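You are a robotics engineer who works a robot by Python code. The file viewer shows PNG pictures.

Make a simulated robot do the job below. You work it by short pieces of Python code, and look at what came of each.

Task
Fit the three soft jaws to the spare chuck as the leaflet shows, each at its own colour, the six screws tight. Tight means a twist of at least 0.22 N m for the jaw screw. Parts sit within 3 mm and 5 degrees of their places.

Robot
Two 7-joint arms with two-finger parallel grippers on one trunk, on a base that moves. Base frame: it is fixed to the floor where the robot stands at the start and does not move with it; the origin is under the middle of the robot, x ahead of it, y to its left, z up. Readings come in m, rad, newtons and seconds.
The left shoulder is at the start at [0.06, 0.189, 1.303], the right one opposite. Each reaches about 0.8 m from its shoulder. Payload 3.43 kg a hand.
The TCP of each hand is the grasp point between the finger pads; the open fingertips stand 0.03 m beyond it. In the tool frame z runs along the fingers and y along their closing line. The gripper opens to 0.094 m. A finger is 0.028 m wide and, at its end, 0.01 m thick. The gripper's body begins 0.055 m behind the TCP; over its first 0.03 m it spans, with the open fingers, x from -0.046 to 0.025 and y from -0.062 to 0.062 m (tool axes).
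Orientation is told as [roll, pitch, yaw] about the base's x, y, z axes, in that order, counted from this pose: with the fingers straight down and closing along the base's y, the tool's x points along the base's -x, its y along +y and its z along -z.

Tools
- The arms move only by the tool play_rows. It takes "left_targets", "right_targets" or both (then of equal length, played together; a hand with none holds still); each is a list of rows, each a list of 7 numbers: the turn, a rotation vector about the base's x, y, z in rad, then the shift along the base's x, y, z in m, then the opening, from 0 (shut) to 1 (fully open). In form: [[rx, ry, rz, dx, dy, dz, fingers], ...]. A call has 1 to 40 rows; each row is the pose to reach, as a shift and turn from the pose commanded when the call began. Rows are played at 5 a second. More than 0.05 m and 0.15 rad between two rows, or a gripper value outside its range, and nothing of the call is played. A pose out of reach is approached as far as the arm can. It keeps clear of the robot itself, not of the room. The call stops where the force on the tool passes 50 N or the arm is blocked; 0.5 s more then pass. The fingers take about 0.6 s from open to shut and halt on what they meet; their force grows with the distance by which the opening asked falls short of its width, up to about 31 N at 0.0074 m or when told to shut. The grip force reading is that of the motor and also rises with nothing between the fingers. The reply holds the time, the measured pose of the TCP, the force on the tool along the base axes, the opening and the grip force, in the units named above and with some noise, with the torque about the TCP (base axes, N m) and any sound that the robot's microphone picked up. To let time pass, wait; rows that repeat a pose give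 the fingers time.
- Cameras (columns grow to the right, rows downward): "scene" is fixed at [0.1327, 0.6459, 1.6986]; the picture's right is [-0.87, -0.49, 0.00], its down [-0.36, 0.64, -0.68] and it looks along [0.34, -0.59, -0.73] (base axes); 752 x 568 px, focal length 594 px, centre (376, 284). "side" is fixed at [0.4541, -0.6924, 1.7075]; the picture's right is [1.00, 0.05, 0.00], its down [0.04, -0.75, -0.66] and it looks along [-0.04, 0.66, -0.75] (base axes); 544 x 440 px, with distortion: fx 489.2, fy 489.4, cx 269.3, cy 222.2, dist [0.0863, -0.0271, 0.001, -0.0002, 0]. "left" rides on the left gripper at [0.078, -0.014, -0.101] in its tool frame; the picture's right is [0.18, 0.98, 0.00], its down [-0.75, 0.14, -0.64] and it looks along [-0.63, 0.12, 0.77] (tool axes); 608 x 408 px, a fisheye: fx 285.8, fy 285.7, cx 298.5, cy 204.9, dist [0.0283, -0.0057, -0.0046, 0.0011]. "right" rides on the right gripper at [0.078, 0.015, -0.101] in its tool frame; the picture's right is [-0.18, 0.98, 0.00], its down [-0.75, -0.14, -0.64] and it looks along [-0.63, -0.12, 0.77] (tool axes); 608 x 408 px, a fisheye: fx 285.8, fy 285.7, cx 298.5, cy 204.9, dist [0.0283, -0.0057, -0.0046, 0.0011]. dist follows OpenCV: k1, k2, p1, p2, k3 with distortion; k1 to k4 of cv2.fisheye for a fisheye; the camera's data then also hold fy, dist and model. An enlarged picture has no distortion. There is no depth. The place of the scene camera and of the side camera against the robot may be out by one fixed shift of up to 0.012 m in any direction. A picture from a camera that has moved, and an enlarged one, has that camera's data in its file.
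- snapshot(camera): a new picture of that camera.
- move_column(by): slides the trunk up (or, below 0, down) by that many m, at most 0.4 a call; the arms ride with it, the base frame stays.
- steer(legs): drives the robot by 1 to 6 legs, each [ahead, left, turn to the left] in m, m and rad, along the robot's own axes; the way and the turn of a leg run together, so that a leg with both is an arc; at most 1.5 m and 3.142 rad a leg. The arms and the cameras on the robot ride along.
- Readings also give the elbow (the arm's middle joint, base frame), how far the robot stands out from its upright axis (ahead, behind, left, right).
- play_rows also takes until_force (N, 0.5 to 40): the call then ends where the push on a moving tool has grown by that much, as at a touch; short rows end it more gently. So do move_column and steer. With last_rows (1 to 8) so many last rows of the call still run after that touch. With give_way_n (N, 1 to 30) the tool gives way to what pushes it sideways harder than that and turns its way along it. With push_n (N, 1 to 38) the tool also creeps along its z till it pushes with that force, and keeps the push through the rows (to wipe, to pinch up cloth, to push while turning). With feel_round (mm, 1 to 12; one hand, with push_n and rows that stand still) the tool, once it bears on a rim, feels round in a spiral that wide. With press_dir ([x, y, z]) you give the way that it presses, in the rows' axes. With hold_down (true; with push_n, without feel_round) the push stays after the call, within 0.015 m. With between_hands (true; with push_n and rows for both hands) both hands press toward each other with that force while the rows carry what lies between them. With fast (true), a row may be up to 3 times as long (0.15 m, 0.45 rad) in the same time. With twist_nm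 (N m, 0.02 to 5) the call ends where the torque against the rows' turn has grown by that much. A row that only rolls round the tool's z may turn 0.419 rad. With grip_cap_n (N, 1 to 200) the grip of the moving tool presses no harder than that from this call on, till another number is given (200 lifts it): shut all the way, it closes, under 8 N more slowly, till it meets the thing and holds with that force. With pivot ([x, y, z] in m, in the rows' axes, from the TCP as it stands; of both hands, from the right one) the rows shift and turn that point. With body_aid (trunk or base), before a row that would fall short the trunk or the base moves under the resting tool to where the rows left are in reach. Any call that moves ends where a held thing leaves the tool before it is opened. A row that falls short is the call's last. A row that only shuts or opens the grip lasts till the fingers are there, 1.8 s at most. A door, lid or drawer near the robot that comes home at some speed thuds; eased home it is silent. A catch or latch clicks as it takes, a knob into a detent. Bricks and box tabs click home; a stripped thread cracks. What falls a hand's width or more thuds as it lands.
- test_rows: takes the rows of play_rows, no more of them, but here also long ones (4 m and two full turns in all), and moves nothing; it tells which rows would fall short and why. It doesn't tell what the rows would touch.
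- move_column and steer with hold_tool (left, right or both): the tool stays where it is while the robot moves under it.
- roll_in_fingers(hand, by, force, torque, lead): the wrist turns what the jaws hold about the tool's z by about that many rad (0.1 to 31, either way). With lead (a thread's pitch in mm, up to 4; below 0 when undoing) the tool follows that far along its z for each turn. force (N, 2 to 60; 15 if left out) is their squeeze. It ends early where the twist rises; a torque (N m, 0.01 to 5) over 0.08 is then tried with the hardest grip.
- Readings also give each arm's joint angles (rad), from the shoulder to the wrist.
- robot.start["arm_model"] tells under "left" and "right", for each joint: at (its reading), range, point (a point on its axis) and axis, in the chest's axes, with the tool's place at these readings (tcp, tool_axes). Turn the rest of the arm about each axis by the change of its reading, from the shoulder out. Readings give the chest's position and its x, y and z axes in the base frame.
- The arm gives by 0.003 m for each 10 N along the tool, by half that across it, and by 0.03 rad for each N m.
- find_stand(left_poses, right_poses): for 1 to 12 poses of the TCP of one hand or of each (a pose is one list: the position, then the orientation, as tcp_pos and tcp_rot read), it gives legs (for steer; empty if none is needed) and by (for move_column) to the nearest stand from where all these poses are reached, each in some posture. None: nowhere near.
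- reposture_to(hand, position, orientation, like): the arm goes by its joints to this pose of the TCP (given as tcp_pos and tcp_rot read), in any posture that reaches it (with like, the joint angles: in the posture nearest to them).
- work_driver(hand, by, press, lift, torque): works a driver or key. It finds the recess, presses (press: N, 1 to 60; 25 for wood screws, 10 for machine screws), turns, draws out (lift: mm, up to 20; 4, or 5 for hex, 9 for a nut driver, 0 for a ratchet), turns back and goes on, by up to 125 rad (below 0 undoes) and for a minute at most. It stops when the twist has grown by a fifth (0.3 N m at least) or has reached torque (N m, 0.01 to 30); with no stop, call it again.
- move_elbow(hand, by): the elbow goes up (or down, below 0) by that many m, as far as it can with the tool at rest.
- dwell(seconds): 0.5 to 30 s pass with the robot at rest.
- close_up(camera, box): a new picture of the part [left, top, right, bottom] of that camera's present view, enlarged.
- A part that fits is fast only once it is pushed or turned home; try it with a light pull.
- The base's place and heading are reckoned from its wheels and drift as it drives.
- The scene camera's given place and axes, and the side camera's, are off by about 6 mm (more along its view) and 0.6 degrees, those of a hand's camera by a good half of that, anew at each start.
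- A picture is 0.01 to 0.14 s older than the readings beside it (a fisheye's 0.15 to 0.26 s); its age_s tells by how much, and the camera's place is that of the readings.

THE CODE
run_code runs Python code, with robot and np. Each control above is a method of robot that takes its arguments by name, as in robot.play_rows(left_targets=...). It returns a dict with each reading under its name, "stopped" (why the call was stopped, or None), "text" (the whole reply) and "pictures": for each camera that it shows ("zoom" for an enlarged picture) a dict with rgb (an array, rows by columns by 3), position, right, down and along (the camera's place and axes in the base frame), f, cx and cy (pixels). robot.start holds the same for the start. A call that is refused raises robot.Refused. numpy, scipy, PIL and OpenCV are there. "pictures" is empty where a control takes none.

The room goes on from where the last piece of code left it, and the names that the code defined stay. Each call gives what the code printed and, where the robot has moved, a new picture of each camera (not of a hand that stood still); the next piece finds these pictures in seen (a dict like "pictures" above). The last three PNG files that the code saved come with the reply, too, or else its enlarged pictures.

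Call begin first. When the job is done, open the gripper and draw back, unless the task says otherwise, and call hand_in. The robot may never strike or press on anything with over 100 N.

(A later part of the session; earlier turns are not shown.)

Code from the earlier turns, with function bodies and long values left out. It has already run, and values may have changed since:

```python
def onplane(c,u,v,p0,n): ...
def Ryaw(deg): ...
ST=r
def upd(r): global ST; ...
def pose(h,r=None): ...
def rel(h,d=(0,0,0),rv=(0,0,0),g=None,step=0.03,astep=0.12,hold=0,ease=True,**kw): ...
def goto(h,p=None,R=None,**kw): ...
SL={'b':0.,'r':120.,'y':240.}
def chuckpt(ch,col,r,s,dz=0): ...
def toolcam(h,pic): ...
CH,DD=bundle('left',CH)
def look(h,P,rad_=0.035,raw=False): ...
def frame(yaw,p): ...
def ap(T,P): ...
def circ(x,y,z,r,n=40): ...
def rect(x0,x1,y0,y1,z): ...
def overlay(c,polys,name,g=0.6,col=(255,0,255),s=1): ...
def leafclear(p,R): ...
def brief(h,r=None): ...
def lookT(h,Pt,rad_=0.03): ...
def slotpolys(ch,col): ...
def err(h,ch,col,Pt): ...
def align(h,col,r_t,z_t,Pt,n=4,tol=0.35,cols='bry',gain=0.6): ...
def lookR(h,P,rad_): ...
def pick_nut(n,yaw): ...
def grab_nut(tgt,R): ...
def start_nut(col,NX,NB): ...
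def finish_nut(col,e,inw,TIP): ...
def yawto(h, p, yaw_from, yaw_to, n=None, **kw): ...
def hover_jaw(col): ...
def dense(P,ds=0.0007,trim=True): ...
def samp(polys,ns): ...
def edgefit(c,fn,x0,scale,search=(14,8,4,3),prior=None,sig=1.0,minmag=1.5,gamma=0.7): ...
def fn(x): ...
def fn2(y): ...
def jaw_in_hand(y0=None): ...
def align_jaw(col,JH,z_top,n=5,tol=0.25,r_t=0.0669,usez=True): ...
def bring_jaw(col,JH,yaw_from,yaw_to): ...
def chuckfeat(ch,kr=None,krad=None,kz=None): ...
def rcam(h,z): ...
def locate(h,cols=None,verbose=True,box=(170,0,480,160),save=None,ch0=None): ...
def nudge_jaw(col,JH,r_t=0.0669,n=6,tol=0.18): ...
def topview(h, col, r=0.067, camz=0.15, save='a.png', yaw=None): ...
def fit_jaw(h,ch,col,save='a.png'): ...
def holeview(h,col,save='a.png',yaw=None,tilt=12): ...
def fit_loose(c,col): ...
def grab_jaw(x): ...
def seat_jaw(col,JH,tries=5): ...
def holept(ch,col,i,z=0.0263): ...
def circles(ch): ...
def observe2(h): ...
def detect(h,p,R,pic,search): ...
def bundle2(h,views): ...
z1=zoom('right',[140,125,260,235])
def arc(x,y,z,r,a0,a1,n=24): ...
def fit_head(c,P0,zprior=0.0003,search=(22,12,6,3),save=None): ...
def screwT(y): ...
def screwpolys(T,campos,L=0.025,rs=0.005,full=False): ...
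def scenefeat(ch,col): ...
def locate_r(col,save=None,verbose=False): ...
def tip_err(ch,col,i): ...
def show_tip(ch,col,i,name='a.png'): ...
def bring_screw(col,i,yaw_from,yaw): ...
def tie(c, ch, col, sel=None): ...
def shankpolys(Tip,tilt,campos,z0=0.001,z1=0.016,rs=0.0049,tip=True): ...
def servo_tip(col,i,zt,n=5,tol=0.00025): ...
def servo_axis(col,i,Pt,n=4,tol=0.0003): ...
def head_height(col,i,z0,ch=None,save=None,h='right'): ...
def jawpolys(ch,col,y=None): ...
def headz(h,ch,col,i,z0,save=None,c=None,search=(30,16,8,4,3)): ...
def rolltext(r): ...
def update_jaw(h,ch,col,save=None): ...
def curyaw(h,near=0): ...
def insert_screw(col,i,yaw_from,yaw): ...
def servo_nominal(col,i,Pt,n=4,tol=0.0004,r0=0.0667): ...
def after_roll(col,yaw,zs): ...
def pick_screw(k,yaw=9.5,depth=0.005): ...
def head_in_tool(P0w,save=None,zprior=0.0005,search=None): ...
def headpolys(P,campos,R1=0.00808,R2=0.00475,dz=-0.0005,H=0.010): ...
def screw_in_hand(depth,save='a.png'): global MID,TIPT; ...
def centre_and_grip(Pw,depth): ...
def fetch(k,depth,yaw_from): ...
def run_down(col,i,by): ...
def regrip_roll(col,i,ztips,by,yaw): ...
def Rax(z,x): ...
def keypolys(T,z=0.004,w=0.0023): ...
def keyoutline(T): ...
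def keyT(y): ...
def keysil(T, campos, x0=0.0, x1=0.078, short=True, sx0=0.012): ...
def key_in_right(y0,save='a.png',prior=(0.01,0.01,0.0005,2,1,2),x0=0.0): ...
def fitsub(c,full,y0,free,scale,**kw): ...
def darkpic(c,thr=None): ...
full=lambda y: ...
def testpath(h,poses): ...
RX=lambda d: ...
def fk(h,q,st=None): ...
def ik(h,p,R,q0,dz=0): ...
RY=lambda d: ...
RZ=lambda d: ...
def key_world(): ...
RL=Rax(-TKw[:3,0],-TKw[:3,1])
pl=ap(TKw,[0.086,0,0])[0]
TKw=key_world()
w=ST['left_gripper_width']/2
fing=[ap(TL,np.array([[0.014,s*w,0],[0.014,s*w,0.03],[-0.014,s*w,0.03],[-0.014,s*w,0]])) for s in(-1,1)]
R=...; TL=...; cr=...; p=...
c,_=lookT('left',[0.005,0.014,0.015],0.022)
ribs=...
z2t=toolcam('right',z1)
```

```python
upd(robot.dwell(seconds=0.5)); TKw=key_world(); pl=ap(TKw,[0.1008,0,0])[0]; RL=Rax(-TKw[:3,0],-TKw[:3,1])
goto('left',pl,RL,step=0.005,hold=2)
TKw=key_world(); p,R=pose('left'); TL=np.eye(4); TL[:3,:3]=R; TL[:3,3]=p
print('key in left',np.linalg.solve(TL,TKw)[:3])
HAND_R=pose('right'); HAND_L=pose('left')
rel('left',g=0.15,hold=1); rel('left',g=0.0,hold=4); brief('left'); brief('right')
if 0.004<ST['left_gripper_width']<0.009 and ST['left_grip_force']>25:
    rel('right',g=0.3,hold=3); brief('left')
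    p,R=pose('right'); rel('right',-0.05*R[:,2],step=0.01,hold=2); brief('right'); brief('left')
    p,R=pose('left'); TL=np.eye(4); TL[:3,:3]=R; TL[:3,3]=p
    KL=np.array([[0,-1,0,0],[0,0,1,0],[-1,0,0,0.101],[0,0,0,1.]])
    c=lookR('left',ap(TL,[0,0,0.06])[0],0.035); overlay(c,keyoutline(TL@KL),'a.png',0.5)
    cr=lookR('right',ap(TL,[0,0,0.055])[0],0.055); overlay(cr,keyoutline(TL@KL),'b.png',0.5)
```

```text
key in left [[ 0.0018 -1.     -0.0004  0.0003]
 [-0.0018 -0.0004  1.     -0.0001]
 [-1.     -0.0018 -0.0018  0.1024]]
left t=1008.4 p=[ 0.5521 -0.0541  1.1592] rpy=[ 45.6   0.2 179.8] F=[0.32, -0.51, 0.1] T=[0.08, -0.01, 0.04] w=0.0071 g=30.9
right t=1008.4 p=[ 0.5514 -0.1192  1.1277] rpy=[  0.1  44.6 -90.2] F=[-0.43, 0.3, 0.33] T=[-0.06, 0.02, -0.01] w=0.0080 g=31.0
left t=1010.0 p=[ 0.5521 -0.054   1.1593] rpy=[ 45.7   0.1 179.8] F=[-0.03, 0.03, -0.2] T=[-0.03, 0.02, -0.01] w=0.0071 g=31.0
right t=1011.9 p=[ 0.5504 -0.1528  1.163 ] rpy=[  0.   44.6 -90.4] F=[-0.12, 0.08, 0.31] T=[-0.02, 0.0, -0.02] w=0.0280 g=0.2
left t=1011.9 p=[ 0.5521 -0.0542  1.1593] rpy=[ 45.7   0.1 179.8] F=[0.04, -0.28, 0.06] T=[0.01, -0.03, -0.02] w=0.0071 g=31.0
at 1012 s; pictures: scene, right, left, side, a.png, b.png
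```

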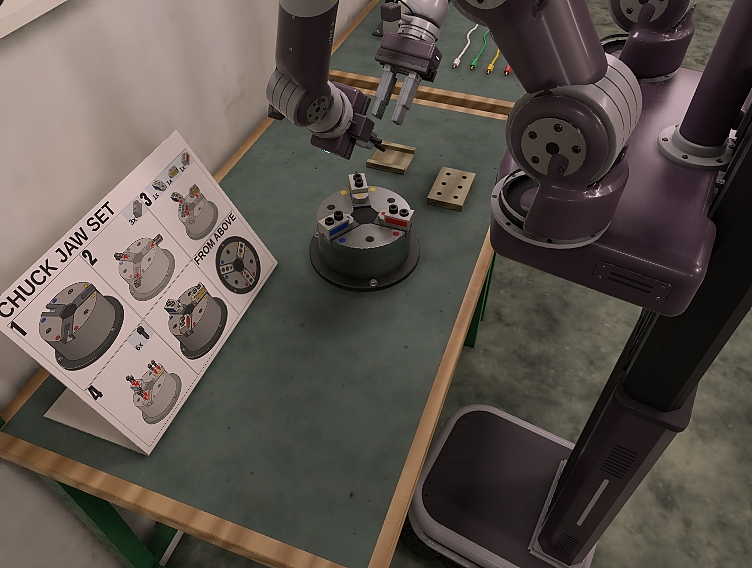

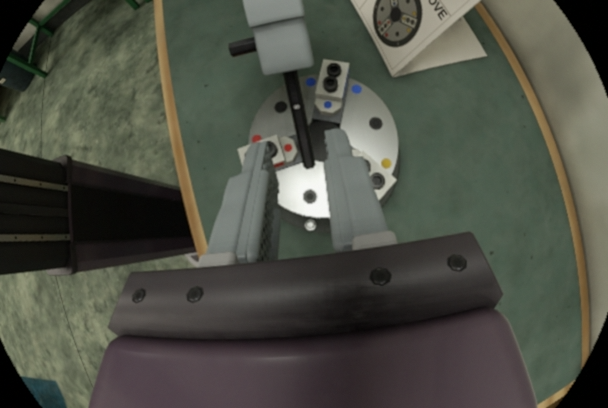

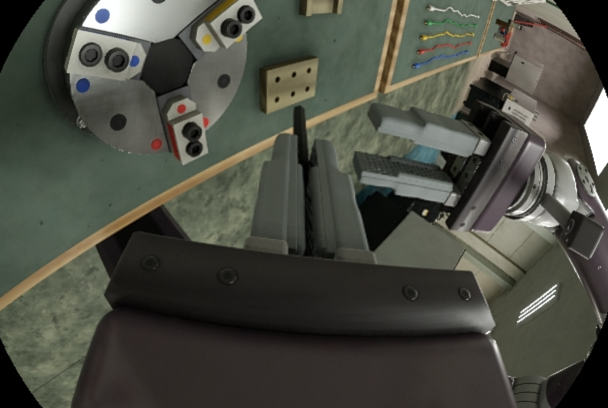

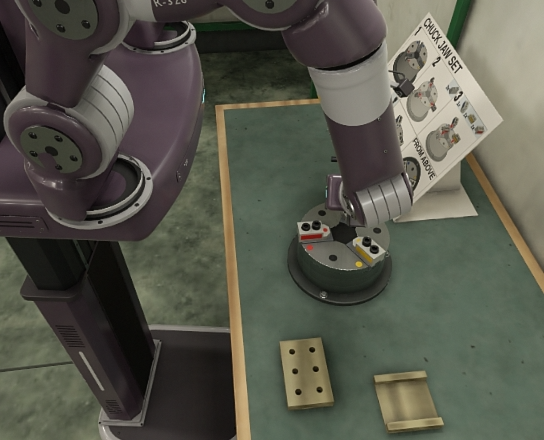

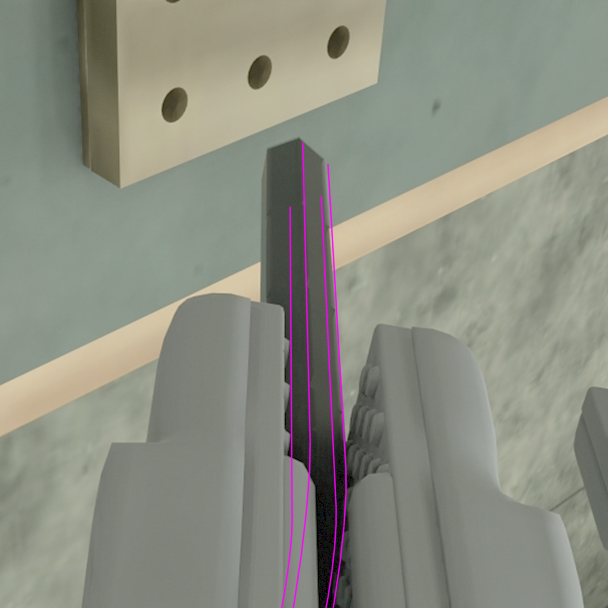

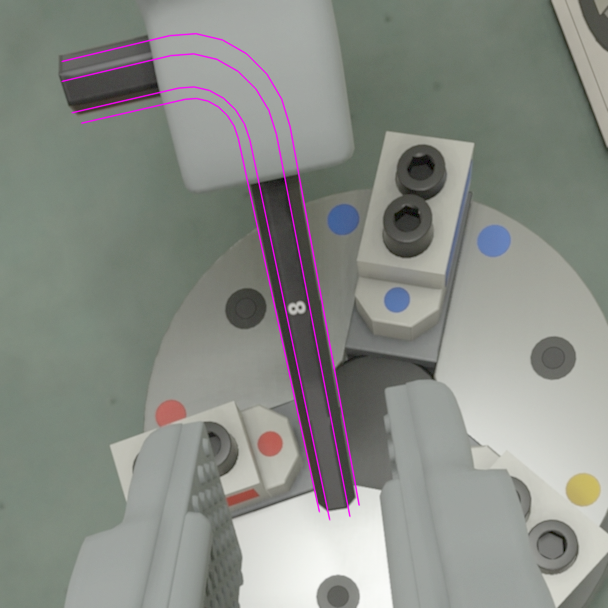

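```python
p,R=pose('right'); rel('right',-0.05*R[:,2],step=0.025)
goto('right',[0.47,-0.40,1.16],Ryaw(-60),step=0.035,astep=0.12); brief('right')
KT=np.array([0.0,-0.0003,0.1000])
goto('left',[0.56,-0.01,1.17],RX(-20)@Ryaw(140),step=0.02,astep=0.12)
goto('left',[0.58,0.0,1.15],Ryaw(69.6),step=0.02,astep=0.13,hold=1); brief('left')
HT={('b',1):0.0058,('b',-1):0.0105,('y',1):0.0055,('y',-1):0.0100,('r',1):0.0055,('r',-1):0.0103}
def headpt(ch,col,i): return holept(ch,col,i,0.0263+HT[(col,i)])
def locate_l(): return locate('left',verbose=False,box=(170,0,440,160))
def hover_key(col,i,yaw,gap=0.005,tol=0.0005):
    R=Ryaw(yaw); goto('left',headpt(CH,col,i)+[0,0,0.015]-R@KT,R,step=0.015,hold=2)
    for k in range(5):
        ch=locate_l(); p,R=pose('left'); d=p+R@KT-headpt(ch,col,i); print('  tip-head',np.round(d*1000,2))
        if k==4 or (np.linalg.norm(d[:2])<tol and abs(d[2]-gap)<0.001): break
        e=np.r_[-d[:2],gap-d[2]]; rel('left',np.where(np.abs(e)>0.0012,e-np.sign(e)*0.0003,e*0.7),step=0.005,hold=1)
    return ch
ch=hover_key('b',1,69.6); brief('left')
p,R=pose('left'); TL=np.eye(4); TL[:3,:3]=R; TL[:3,3]=p; P=p+R@KT
c=lookR('left',P,0.022); KL[:3,3]=KT; overlay(c,keyoutline(TL@KL)+jawpolys(ch,'b'),'a.png',0.5)
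for nm,cn in (('b.png','scene'),('c.png','side')):
    cc=tie(look(cn,holept(ch,'b',1)+[0,0,0.015],0.035),ch,'b'); u=np.cross([0,0,1],cc['position']-P); u/=np.linalg.norm(u)
    f=lambda y:shankpolys(P+y[0]*u,y[1]*u[:2],cc['position'],0.008,0.04,rs=y[2])
    y,q=edgefit(cc,f,[0,0,0.0044],[1e-3,0.01,1e-3],search=(12,8,4,3),minmag=1,gamma=0.5); print(cn,u,y[0]*1000,np.degrees(y[1]),y[2]*1000,q)
    overlay(cc,f(y)+jawpolys(ch,'b')+[circ(*(P+y[0]*u),0.0044)],nm,0.45)
```

```text
right t=1015.3 p=[ 0.4712 -0.4019  1.1591] rpy=[  0.1   0.3 -59.6] F=[0.6, 0.6, 0.3] T=[0.0, -0.01, 0.02] w=0.0280 g=0.1
left t=1021.2 p=[0.5789 0.     1.1499] rpy=[ 0.2 -0.2 70. ] F=[-0.7, -0.3, -1.0] T=[0.04, -0.03, 0.01] w=0.0071 g=31.2
  tip-head [ 0.83  0.08 15.3 ]
  tip-head [0.35 0.27 4.64]
left t=1024.9 p=[ 0.5886 -0.0006  1.1087] rpy=[-0.3 -0.2 69.5] F=[0.36, 0.05, -0.12] T=[0.03, -0.02, 0.0] w=0.0071 g=31.6
 tie [0.4305 1.2393] (231, 298, 0.25)
scene [-0.8135 -0.5816  0.    ] 0.29796482916196465 0.37416020924740556 3.9877526284047473 (92, 92, 0.23)
 tie [-0.2513  0.6667] (212, 298, 0.62)
side [ 0.9803 -0.1973  0.    ] -0.5233706289823407 -0.3767048532601266 3.9149437295305987 (92, 92, 0.24)
at 1025 s; pictures: scene, right, left, side, a.png, b.png, c.png
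```

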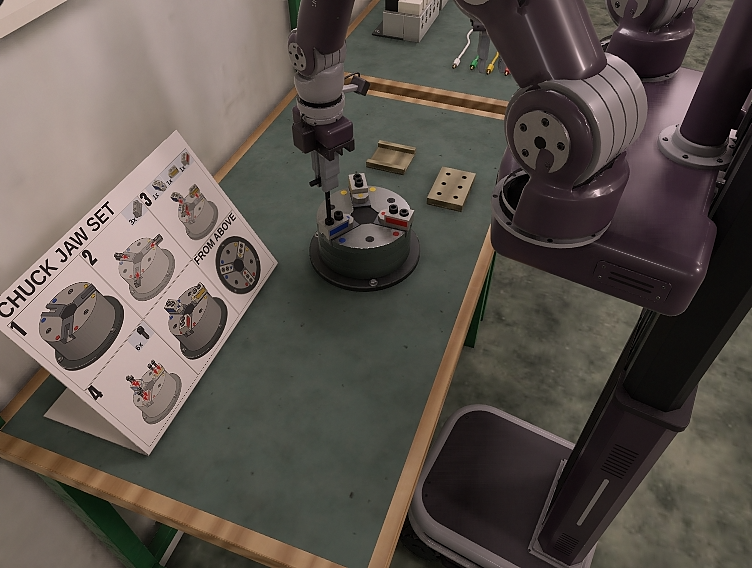

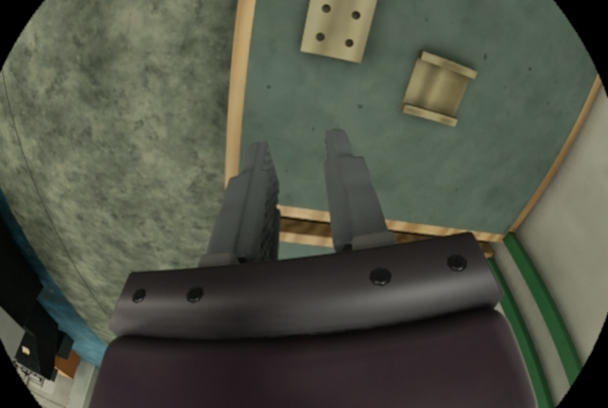

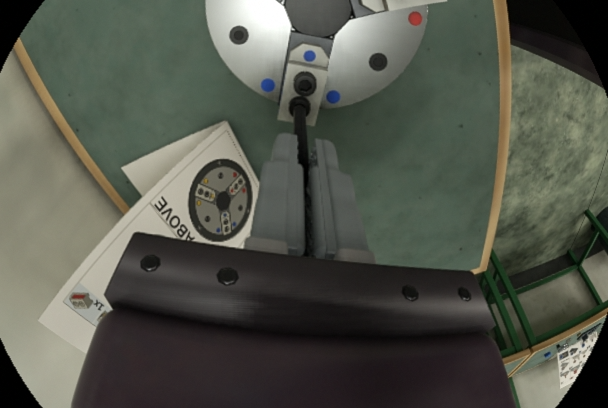

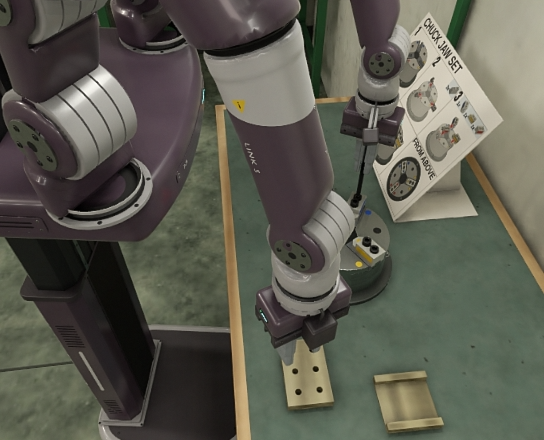

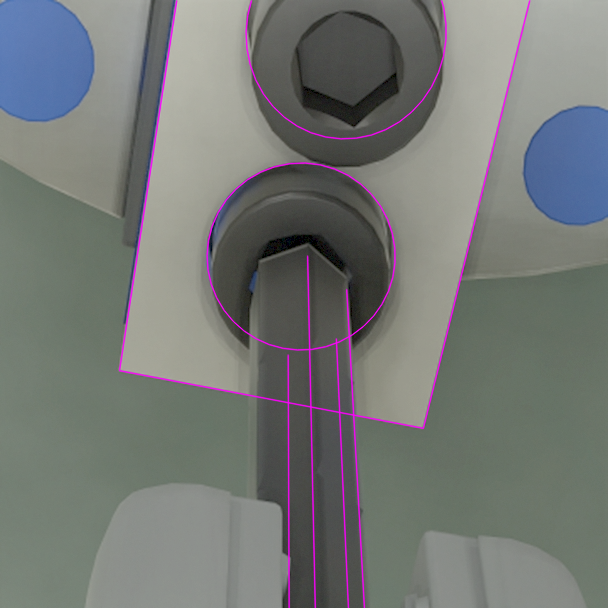

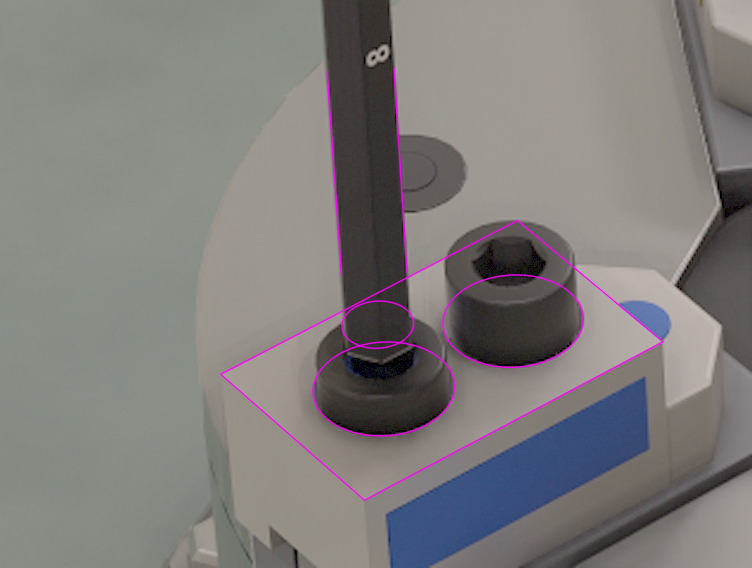

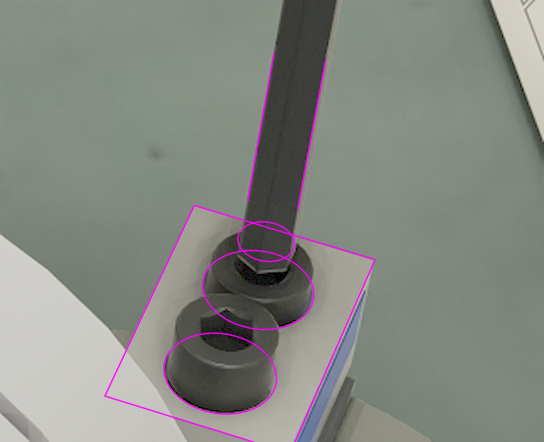

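```python
KT=np.array([0.0002,-0.0001,0.1023]); KL[:3,3]=KT
rel('left',[0,0,0.003],step=0.002,hold=2)
ch=locate_l(); p,R=pose('left'); print((p+R@KT-headpt(ch,'b',1))*1000)
ck0,_=lookT('left',KT,0.02)
r=upd(robot.work_driver(hand='left',by=8.0,press=10,lift=5,torque=0.4)); print(r['text'])
cc=look('scene',holept(CH,'b',1)+[0,0,0.015],0.035); overlay(cc,[],'b.png',0.45)
ck1,_=lookT('left',KT,0.02); overlay(ck1,keyoutline(KL),'a.png',0.5);
```

```text
[0.7303 0.164  4.5014]
time: 1067.9
left_tcp_pos: [0.59, 0.0004, 1.0985]
left_tcp_rot: [-0.009, -0.003, -2.007]
left_wrist_force: [-0.3, 0.8, 1.1]
left_wrist_torque: [0.01, 0.07, -0.02]
left_gripper_width: 0.0071
left_grip_force: 30.8
left_joint angles: [-0.281, 0.665, 0.454, 1.618, 0.007, 0.412, -1.738]
left_elbow: [0.4577, 0.0399, 1.5397]
right_tcp_pos: [0.4701, -0.4038, 1.1598]
right_tcp_rot: [-0.002, 0.005, -1.04]
right_wrist_force: [0.2, 0.6, -0.4]
right_wrist_torque: [-0.01, -0.02, 0.02]
right_gripper_width: 0.028
right_grip_force: 0.0
right_joint angles: [0.483, 0.141, 0.731, 1.925, 0.005, 0.347, 0.559]
right_elbow: [0.3587, -0.3467, 1.6085]
trunk travel left (down, up): [-0.948, 0.042]
robot x, y, heading: [0.1522, -0.079, 0.007]
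stands out: [0.494, 0.259, 0.269, 0.375]
chest position: [0.1522, -0.0813, 1.3754]
chest axes: [[1.0, 0.0057, -0.0015], [-0.0057, 1.0, 0.0008], [0.0015, -0.0008, 1.0]]
turned: 6.458
stopped: the grip bears no more twist
at 1068 s; pictures: scene, left, side, b.png, a.png
```

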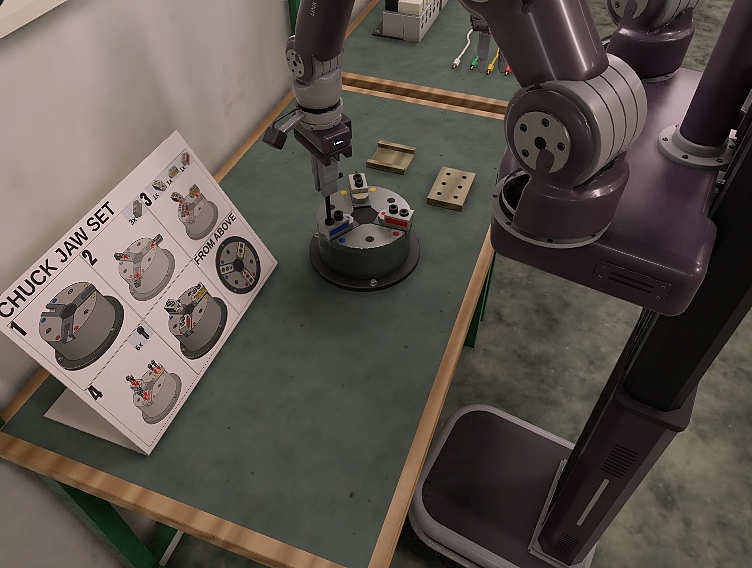

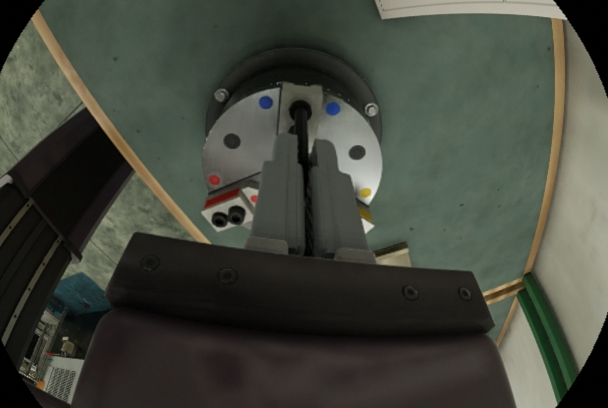

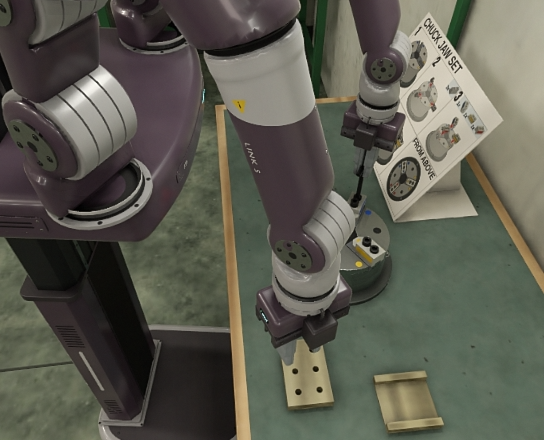

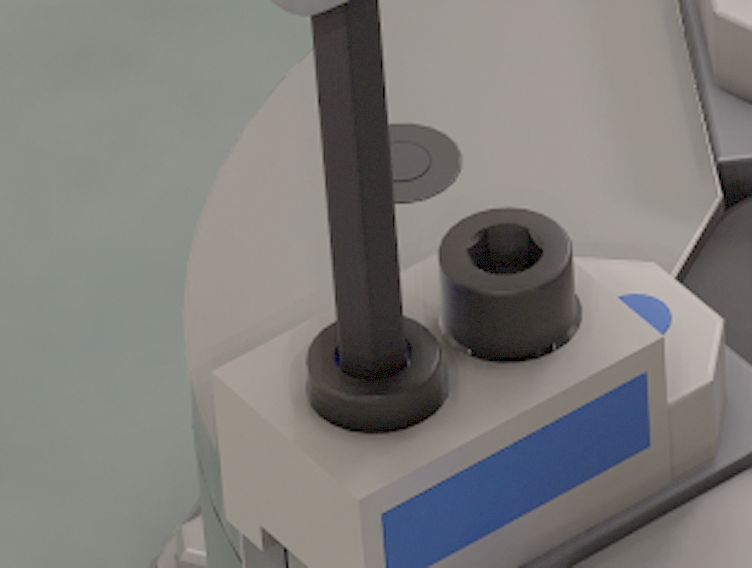

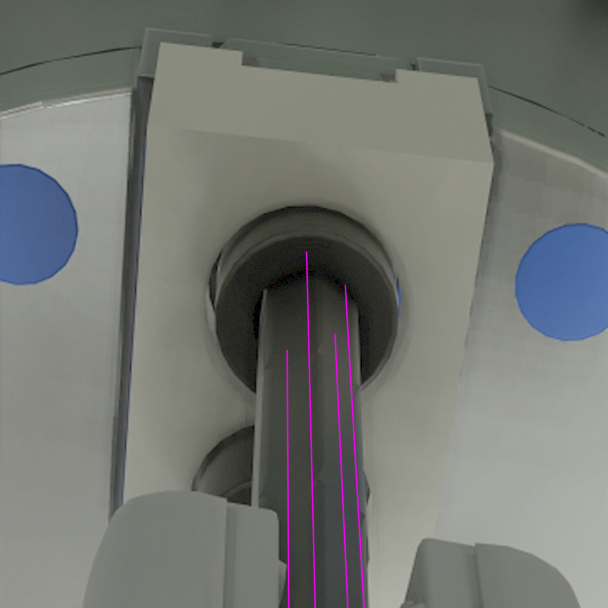

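```python
def mean_tz(h='left',n=4):
    T=[];F=[]
    for i in range(n):
        r=upd(robot.dwell(seconds=0.5)); T.append(r[h+'_wrist_torque']); F.append(r[h+'_mean force'])
    return np.mean(T,0),np.mean(F,0)
def twist_test(limit=0.40,step=0.025,nmax=30,wmax=0.0095,verbose=True):
    T0,F0=mean_tz(); y0=curyaw('left'); tot=0; log=[]
    if verbose: print('  start',np.round(T0,3),np.round(F0,1))
    for k in range(nmax):
        p,R=pose('left'); rel('left',rv=R[:,2]*step,hold=1); tot+=step
        T,F=mean_tz(n=2); w=ST['left_gripper_width']; log.append((tot,T[2],w))
        if verbose: print('  cmd %.3f yaw %.1f T %s F %s w %.4f'%(tot,curyaw('left',y0)-y0,np.round(T,2),np.round(F,1),w), [l for l in ST['text'].split('\n') if 'sound' in l or 'heard' in l])
        if T[2]>=limit or w>wmax: break
    T,F=mean_tz(n=5); print('  held torque %.3f  width %.4f after %.2f rad'%(T[2],ST['left_gripper_width'],tot))
    return T[2],tot,log
tq,tot,log=twist_test(0.36,nmax=16)
```

```text
start [-0.002  0.05   0.002] [-0.4 -0.3  1.9]
  cmd 0.025 yaw -1.4 T [-0.02  0.08 -0.  ] F [-0.7  0.  -0.4] w 0.0071 []
  cmd 0.050 yaw -2.7 T [0.08 0.06 0.14] F [-0.5  0.9  2. ] w 0.0071 []
  cmd 0.075 yaw -3.8 T [0.08 0.06 0.26] F [0.5 0.8 2. ] w 0.0071 []
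  cmd 0.100 yaw -5.6 T [-0.02  0.16  0.16] F [-1.  -0.3 -0.8] w 0.0071 []
  cmd 0.125 yaw -7.0 T [-0.02  0.27  0.26] F [-2.8 -1.4 -0.6] w 0.0071 []
  cmd 0.150 yaw -8.4 T [0.   0.31 0.26] F [-3.4 -1.3  1.8] w 0.0071 []
  cmd 0.175 yaw -9.9 T [-0.08  0.22  0.26] F [-3.6 -1.8 -0.9] w 0.0071 []
  cmd 0.200 yaw -10.9 T [-0.01  0.26  0.24] F [-3.6 -1.7 -0.6] w 0.0071 []
  cmd 0.225 yaw -12.6 T [0.   0.26 0.24] F [-3.5 -1.6 -0.3] w 0.0071 []
  cmd 0.250 yaw -14.3 T [0.07 0.23 0.26] F [-1.7 -0.5 -0.9] w 0.0071 []
  cmd 0.275 yaw -15.6 T [0.1  0.26 0.26] F [-2.  -0.6 -0.7] w 0.0071 []
  cmd 0.300 yaw -17.1 T [0.03 0.2  0.26] F [-3.  -0.7 -0.9] w 0.0071 []
  cmd 0.325 yaw -18.2 T [0.08 0.26 0.28] F [-2.1 -0.8 -0.8] w 0.0071 []
  cmd 0.350 yaw -19.7 T [0.09 0.26 0.28] F [-1.7 -0.7 -0.6] w 0.0072 []
  cmd 0.375 yaw -21.3 T [0.05 0.16 0.27] F [-1.3 -0.8 -0.7] w 0.0071 []
  cmd 0.400 yaw -22.7 T [0.14 0.16 0.28] F [ 0.1 -0.1 -0.7] w 0.0072 []
  held torque 0.284  width 0.0072 after 0.40 rad
at 1097 s; pictures: scene, left, side
```

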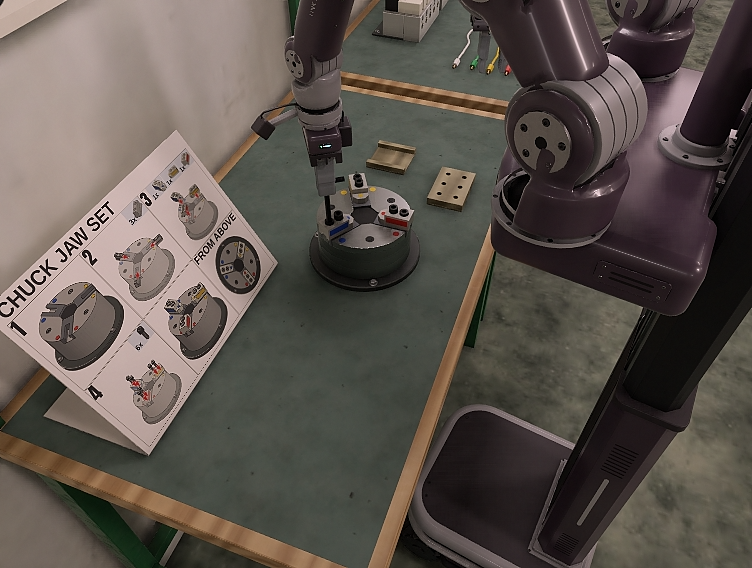

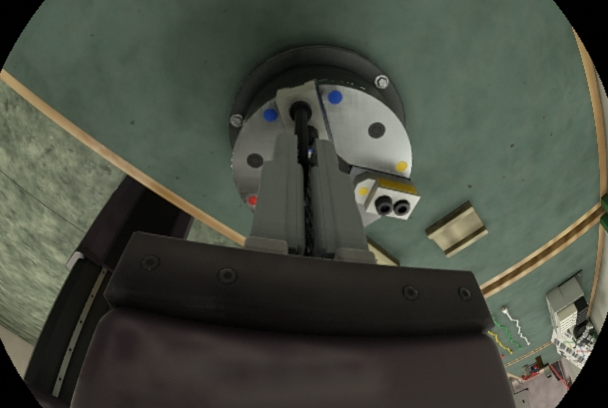

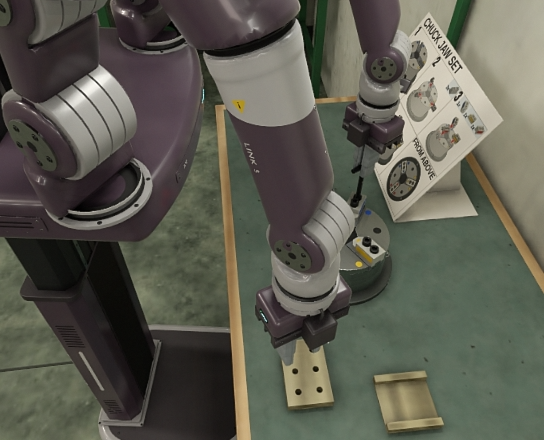

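```python
for k in range(4):
    p,R=pose('left'); r=rel('left',rv=R[:,2]*0.12,astep=0.04,ease=False,hold=1); T,F=mean_tz(n=6)
    print(round(curyaw('left',-140),1),np.round(T,3),np.round(F,1),ST['left_gripper_width'],ST['left_tcp_pos'],ST['left_joint angles'][6]); rolltext(r)
    if T[2]>0.34: break
```

```text
-144.7 [0.122 0.175 0.275] [-0.9 -0.5 -0.5] 0.0072 [0.5903, 0.0015, 1.099] -2.271
["left joints allow a turn about the tool's z of: [0.698, -5.236]"]
-151.7 [0.157 0.12  0.215] [-0.9  0.2 -0.5] 0.0071 [0.5907, 0.0019, 1.0992] -2.395
["left joints allow a turn about the tool's z of: [0.524, -5.411]"]
-158.7 [0.252 0.042 0.185] [-0.6  0.6  2.6] 0.0075 [0.5896, 0.0012, 1.0984] -2.515
["left joints allow a turn about the tool's z of: [0.524, -5.411]"]
-165.8 [0.217 0.09  0.18 ] [-1.   1.3  2.4] 0.0075 [0.5906, 0.0018, 1.0993] -2.648
["left joints allow a turn about the tool's z of: [0.349, -5.585]"]
at 1115 s; pictures: scene, left, side
```

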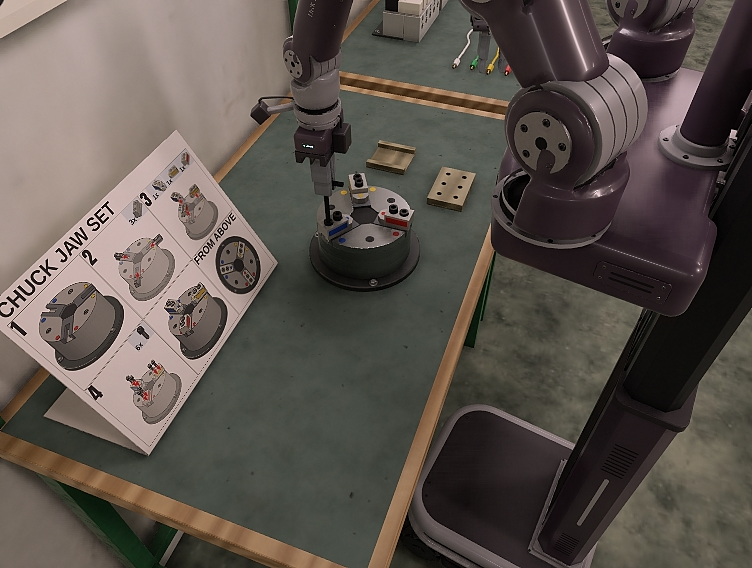

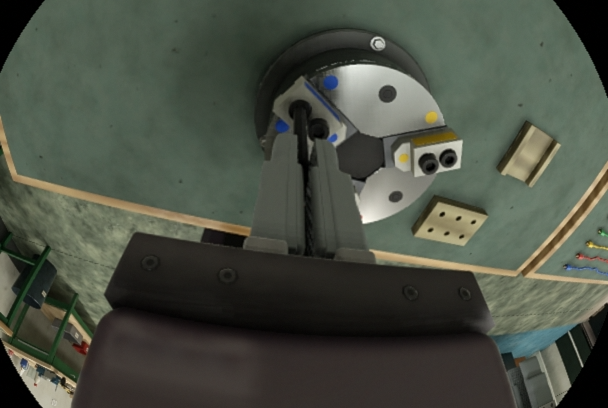

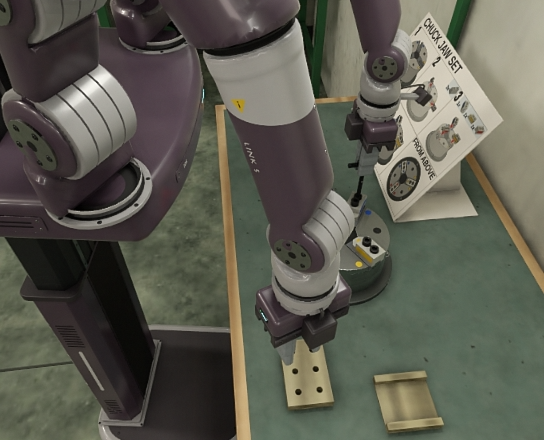

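```python
p,R=pose('left'); TL=np.eye(4); TL[:3,:3]=R; TL[:3,3]=p
fing=[ap(TL,rect(-0.014,0.014,s*0.0036,s*0.0136,0.03)) for s in(-1,1)]
for nm,cn in (('a.png','scene'),('b.png','side')):
    cc=look(cn,p+R@np.array([-0.005,0,0.05]),0.065); overlay(cc,keyoutline(TL@KL)[:2],nm,0.5)
ck1,_=lookT('left',[0,0,0.05],0.04); overlay(ck1,[],'c.png',0.45);
```

```text
at 1119 s; pictures: a.png, b.png, c.png
```

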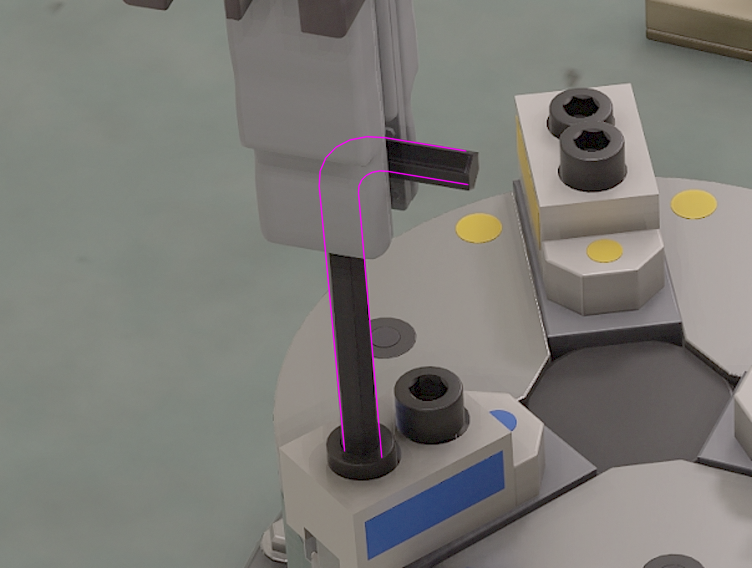

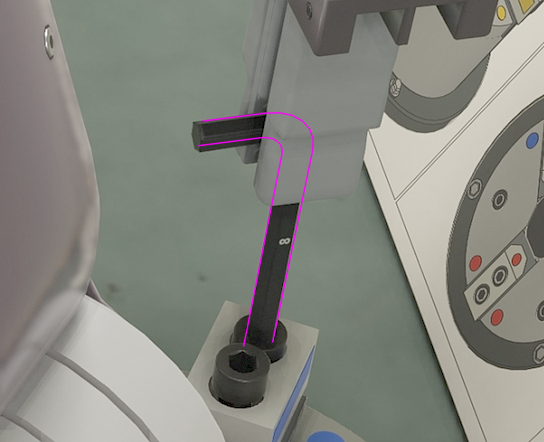

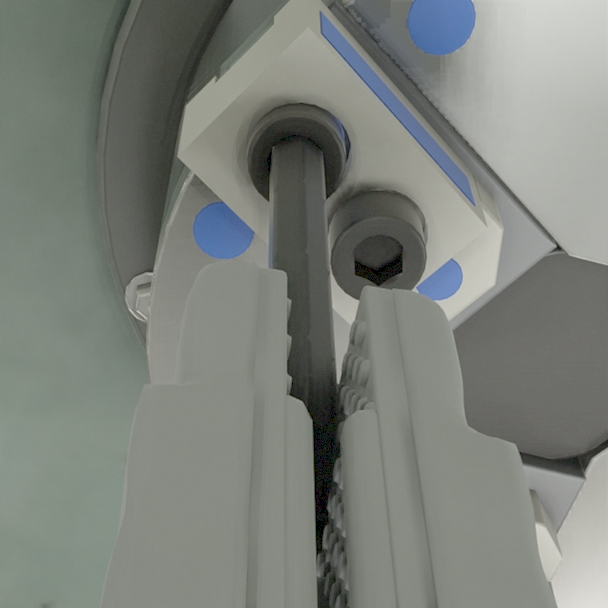

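```python
def unload():
    for k in range(6):
        T,F=mean_tz(n=2)
        if T[2]<0.05: break
        p,R=pose('left'); rel('left',rv=-R[:,2]*0.02,hold=1)
    return T,F
def twist_probe(nm,ang=0.16,st=0.008):
    T,F=unload(); y0=curyaw('left'); p,R=pose('left')
    r=rel('left',rv=R[:,2]*ang,astep=st,ease=False,twist_nm=nm); y1=curyaw('left',y0)
    T1=r['left_wrist_torque']; T2,F2=mean_tz(n=3)
    print('probe %.2f: base %.2f yaw %.1f -> %.1f (%.1f) T at end %s then %.2f w %.4f | %s'%(nm,T[2],y0,y1,y1-y0,T1,T2[2],ST['left_gripper_width'],r['stopped']))
    return r,T[2],y1-y0,T2[2]
twist_probe(0.25); twist_probe(0.32);
```

```text
probe 0.25: base 0.01 yaw -162.3 -> -166.4 (-4.1) T at end [0.42, 0.12, 0.21] then 0.16 w 0.0075 | stopped in row 11 (left hand): the torque grew by the amount asked; the commanded pose is now the measured one
probe 0.32: base 0.03 yaw -162.0 -> -169.4 (-7.3) T at end [0.37, 0.09, 0.27] then 0.24 w 0.0077 | stopped in row 18 (left hand): the torque grew by the amount asked; the commanded pose is now the measured one
at 1151 s; pictures: scene, left, side
```

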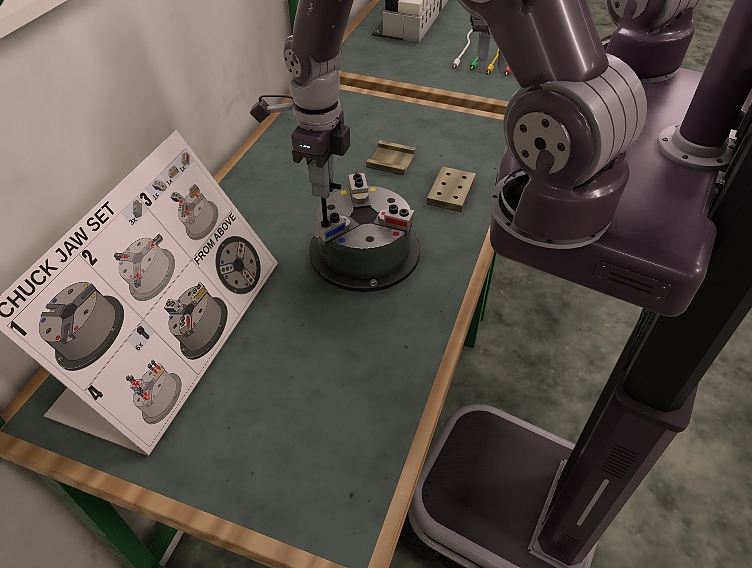

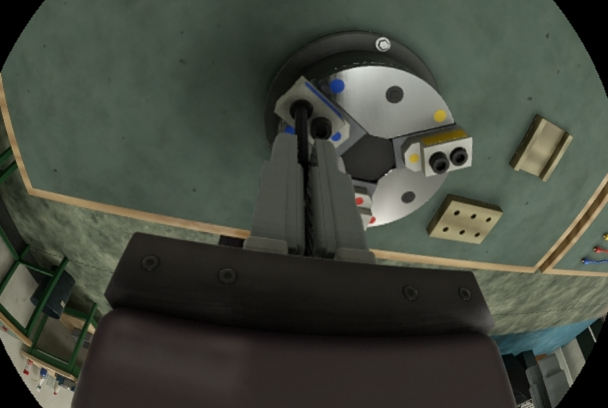

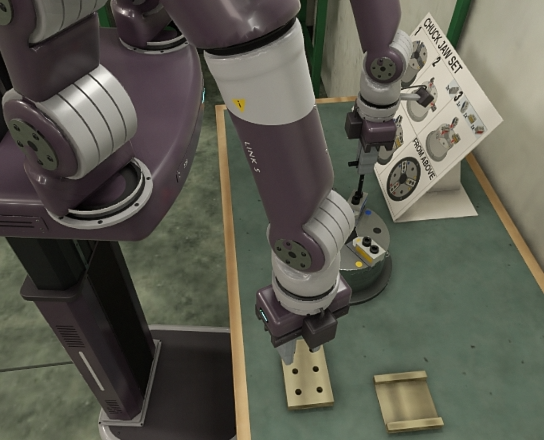

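```python
brief('left'); print(mean_tz(n=3))
cc=look('scene',chuckpt(CH,'b',0.07,0,0.02),0.05); overlay(cc,jawpolys(CH,'b')+chuckfeat(CH)[:2],'a.png',0.5)
ch=locate('left',box=(230,50,480,240),save='b.png')
c=lookR('left',chuckpt(ch,'b',0.075,0,0.015),0.04); overlay(c,jawpolys(ch,'b')+slotpolys(ch,'b'),'c.png',0.5);
```

```text
left t=1151.3 p=[0.5914 0.0071 1.0991] rpy=[  -1.1    0.1 -169.5] F=[2.33, 4.48, -1.19] T=[0.52, -0.1, 0.23] w=0.0077 g=31.0
(array([0.4767, 0.0333, 0.2867]), array([ 2.9167,  6.44  , -3.0167]))
locate [ 2.0483 -0.1579  1.0491] -0.1 (199, 312, 0.27)
at 1158 s; pictures: scene, side, a.png, b.png, c.png
```

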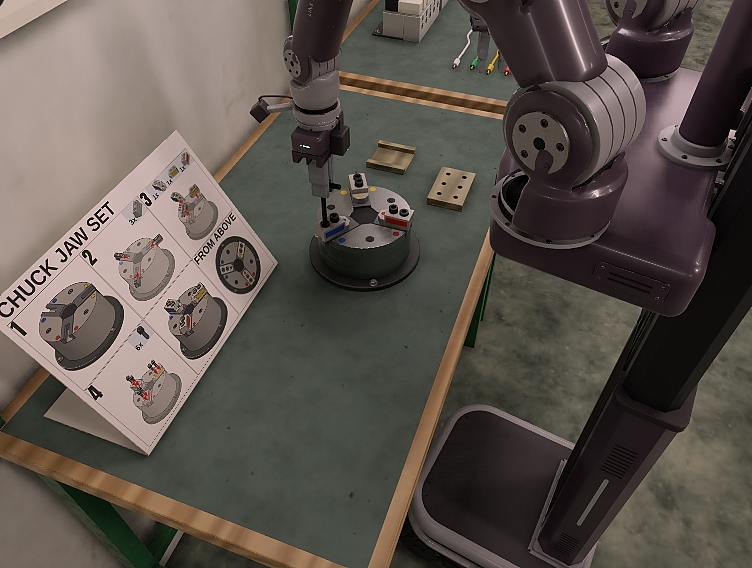

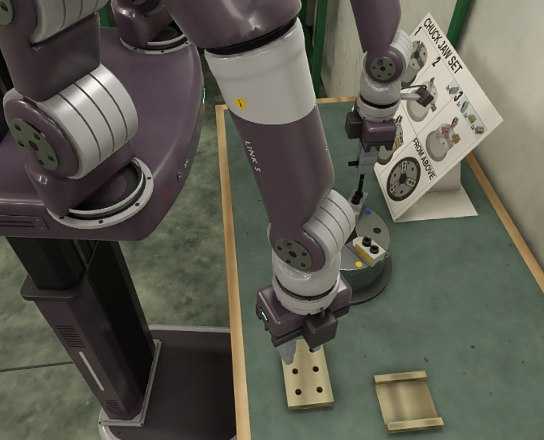

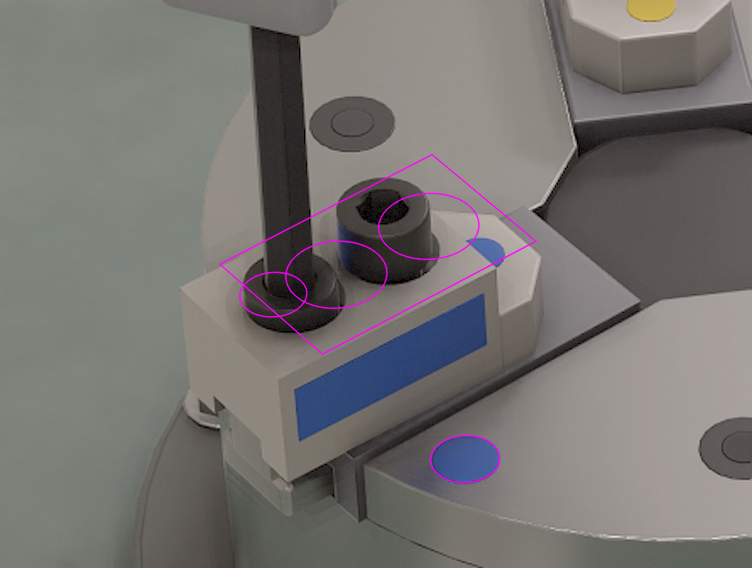

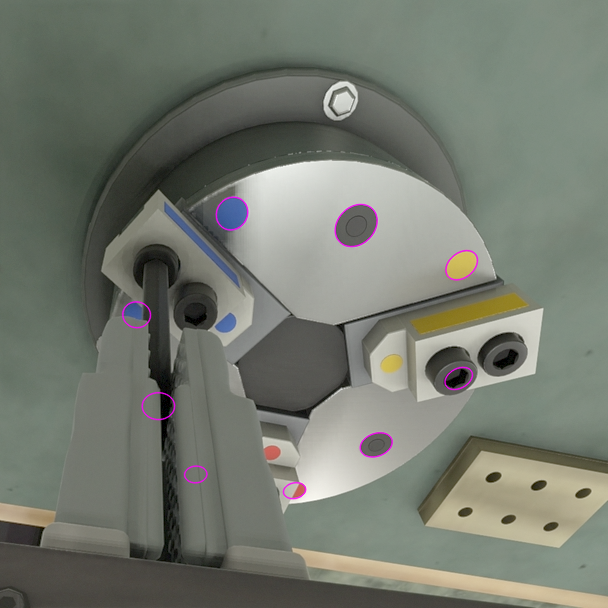

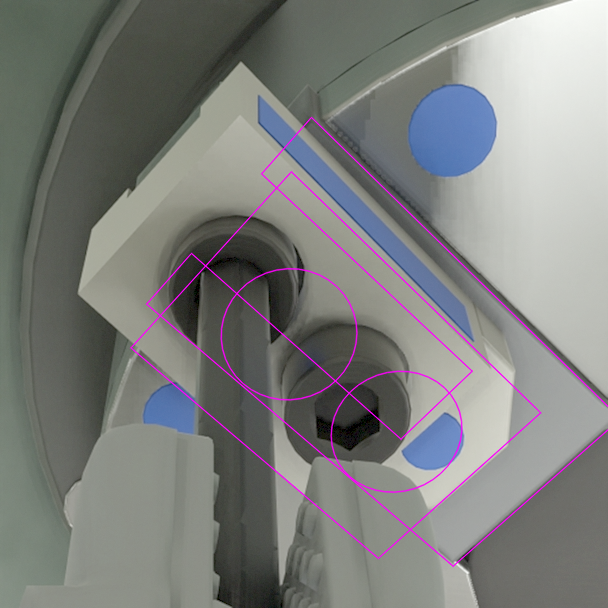

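```python
def jaw_r_scene(col,r0,cn='scene',save=None):
    cc=look(cn,chuckpt(CH,col,0.07,0,0.02),0.05)
    def f(y):
        T=frame(CH[3]+SL[col]+180,chuckpt(CH,col,y[0],0,0.0263+y[1])); return [ap(T,rect(-0.024,0.022,-0.015,0.015,0))]
    best=None
    for dr in (-0.003,0,0.003):
        y,q=edgefit(cc,f,[r0+dr,0],[1e-3]*2,search=(14,8,4,3),minmag=1.0); sc=q[0]-30*q[2]
        if best is None or sc>best[0]: best=(sc,y,q)
    _,y,q=best
    if save: overlay(cc,f(y),save,0.5)
    return np.round(y*1000,2),q
for k in range(3):
    r=upd(robot.dwell(seconds=0.5)); brief('left'); print(jaw_r_scene('b',0.077,save='a.png'))
```

```text
left t=1161.7 p=[0.5922 0.007  1.0985] rpy=[  -1.     0.1 -169.4] F=[2.01, 5.4, -0.31] T=[0.17, 0.09, 0.24] w=0.0077 g=30.8
(array([76.51, -0.54]), (179, 218, 0.99))
left t=1163.0 p=[0.5923 0.0071 1.0985] rpy=[  -1.     0.1 -169.4] F=[1.73, 6.05, 0.12] T=[0.21, 0.05, 0.2] w=0.0077 g=31.1
(array([76.61, -0.54]), (177, 218, 0.99))
left t=1164.2 p=[0.5923 0.0071 1.0985] rpy=[  -1.     0.2 -169.4] F=[2.2, 5.95, 0.04] T=[0.23, 0.1, 0.22] w=0.0077 g=31.1
(array([76.66, -0.53]), (174, 218, 1.0))
at 1165 s; pictures: scene, side, a.png
```

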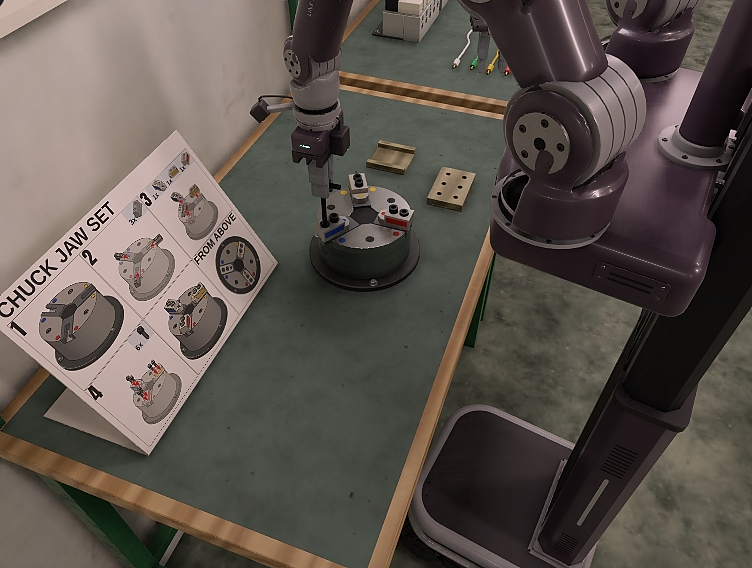

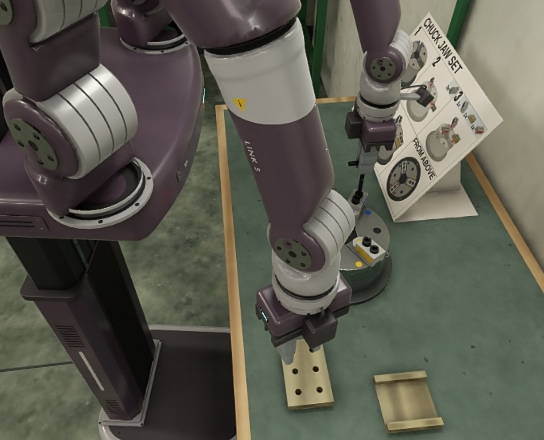

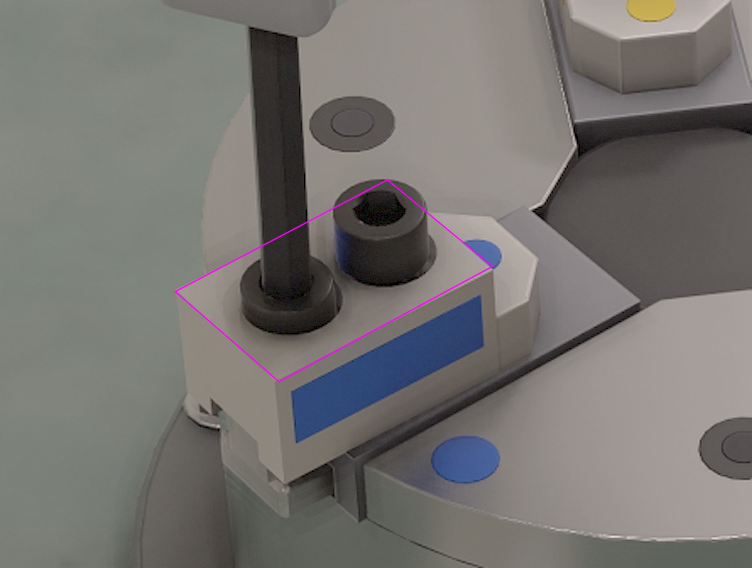

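```python
p,R=pose('left')
for k in range(3):
    p,R=pose('left'); r=rel('left',[0,0,0.00025],rv=-R[:,2]*1.0,astep=0.1,hold=2); brief('left'); print(jaw_r_scene('b',0.077,save='a.png'))
T,F=mean_tz(n=3); print(T,F); print(jaw_r_scene('b',0.077,save='a.png'))
```

```text
left t=1170.2 p=[0.5936 0.0058 1.0992] rpy=[   0.1    0.3 -112.9] F=[2.06, 2.97, -0.44] T=[0.07, -0.19, -0.14] w=0.0077 g=30.9
(array([77.22, -0.35]), (185, 218, 0.98))
left t=1173.1 p=[0.5933 0.0053 1.0993] rpy=[  0.7   0.3 -55.5] F=[2.78, 4.95, -0.57] T=[0.33, -0.23, -0.07] w=0.0076 g=30.6
(array([77.11, -0.29]), (170, 218, 0.77))
left t=1176.0 p=[0.5926 0.0057 1.1003] rpy=[ 0.  -0.9  2.1] F=[2.04, 3.06, -0.24] T=[0.24, -0.21, -0.06] w=0.0076 g=31.0
(array([77.07, -0.37]), (174, 218, 0.77))
[ 0.26   -0.2    -0.0367] [ 2.0533  2.7367 -0.0367]
(array([77.04, -0.37]), (175, 218, 0.77))
at 1178 s; pictures: scene, left, side, a.png
```

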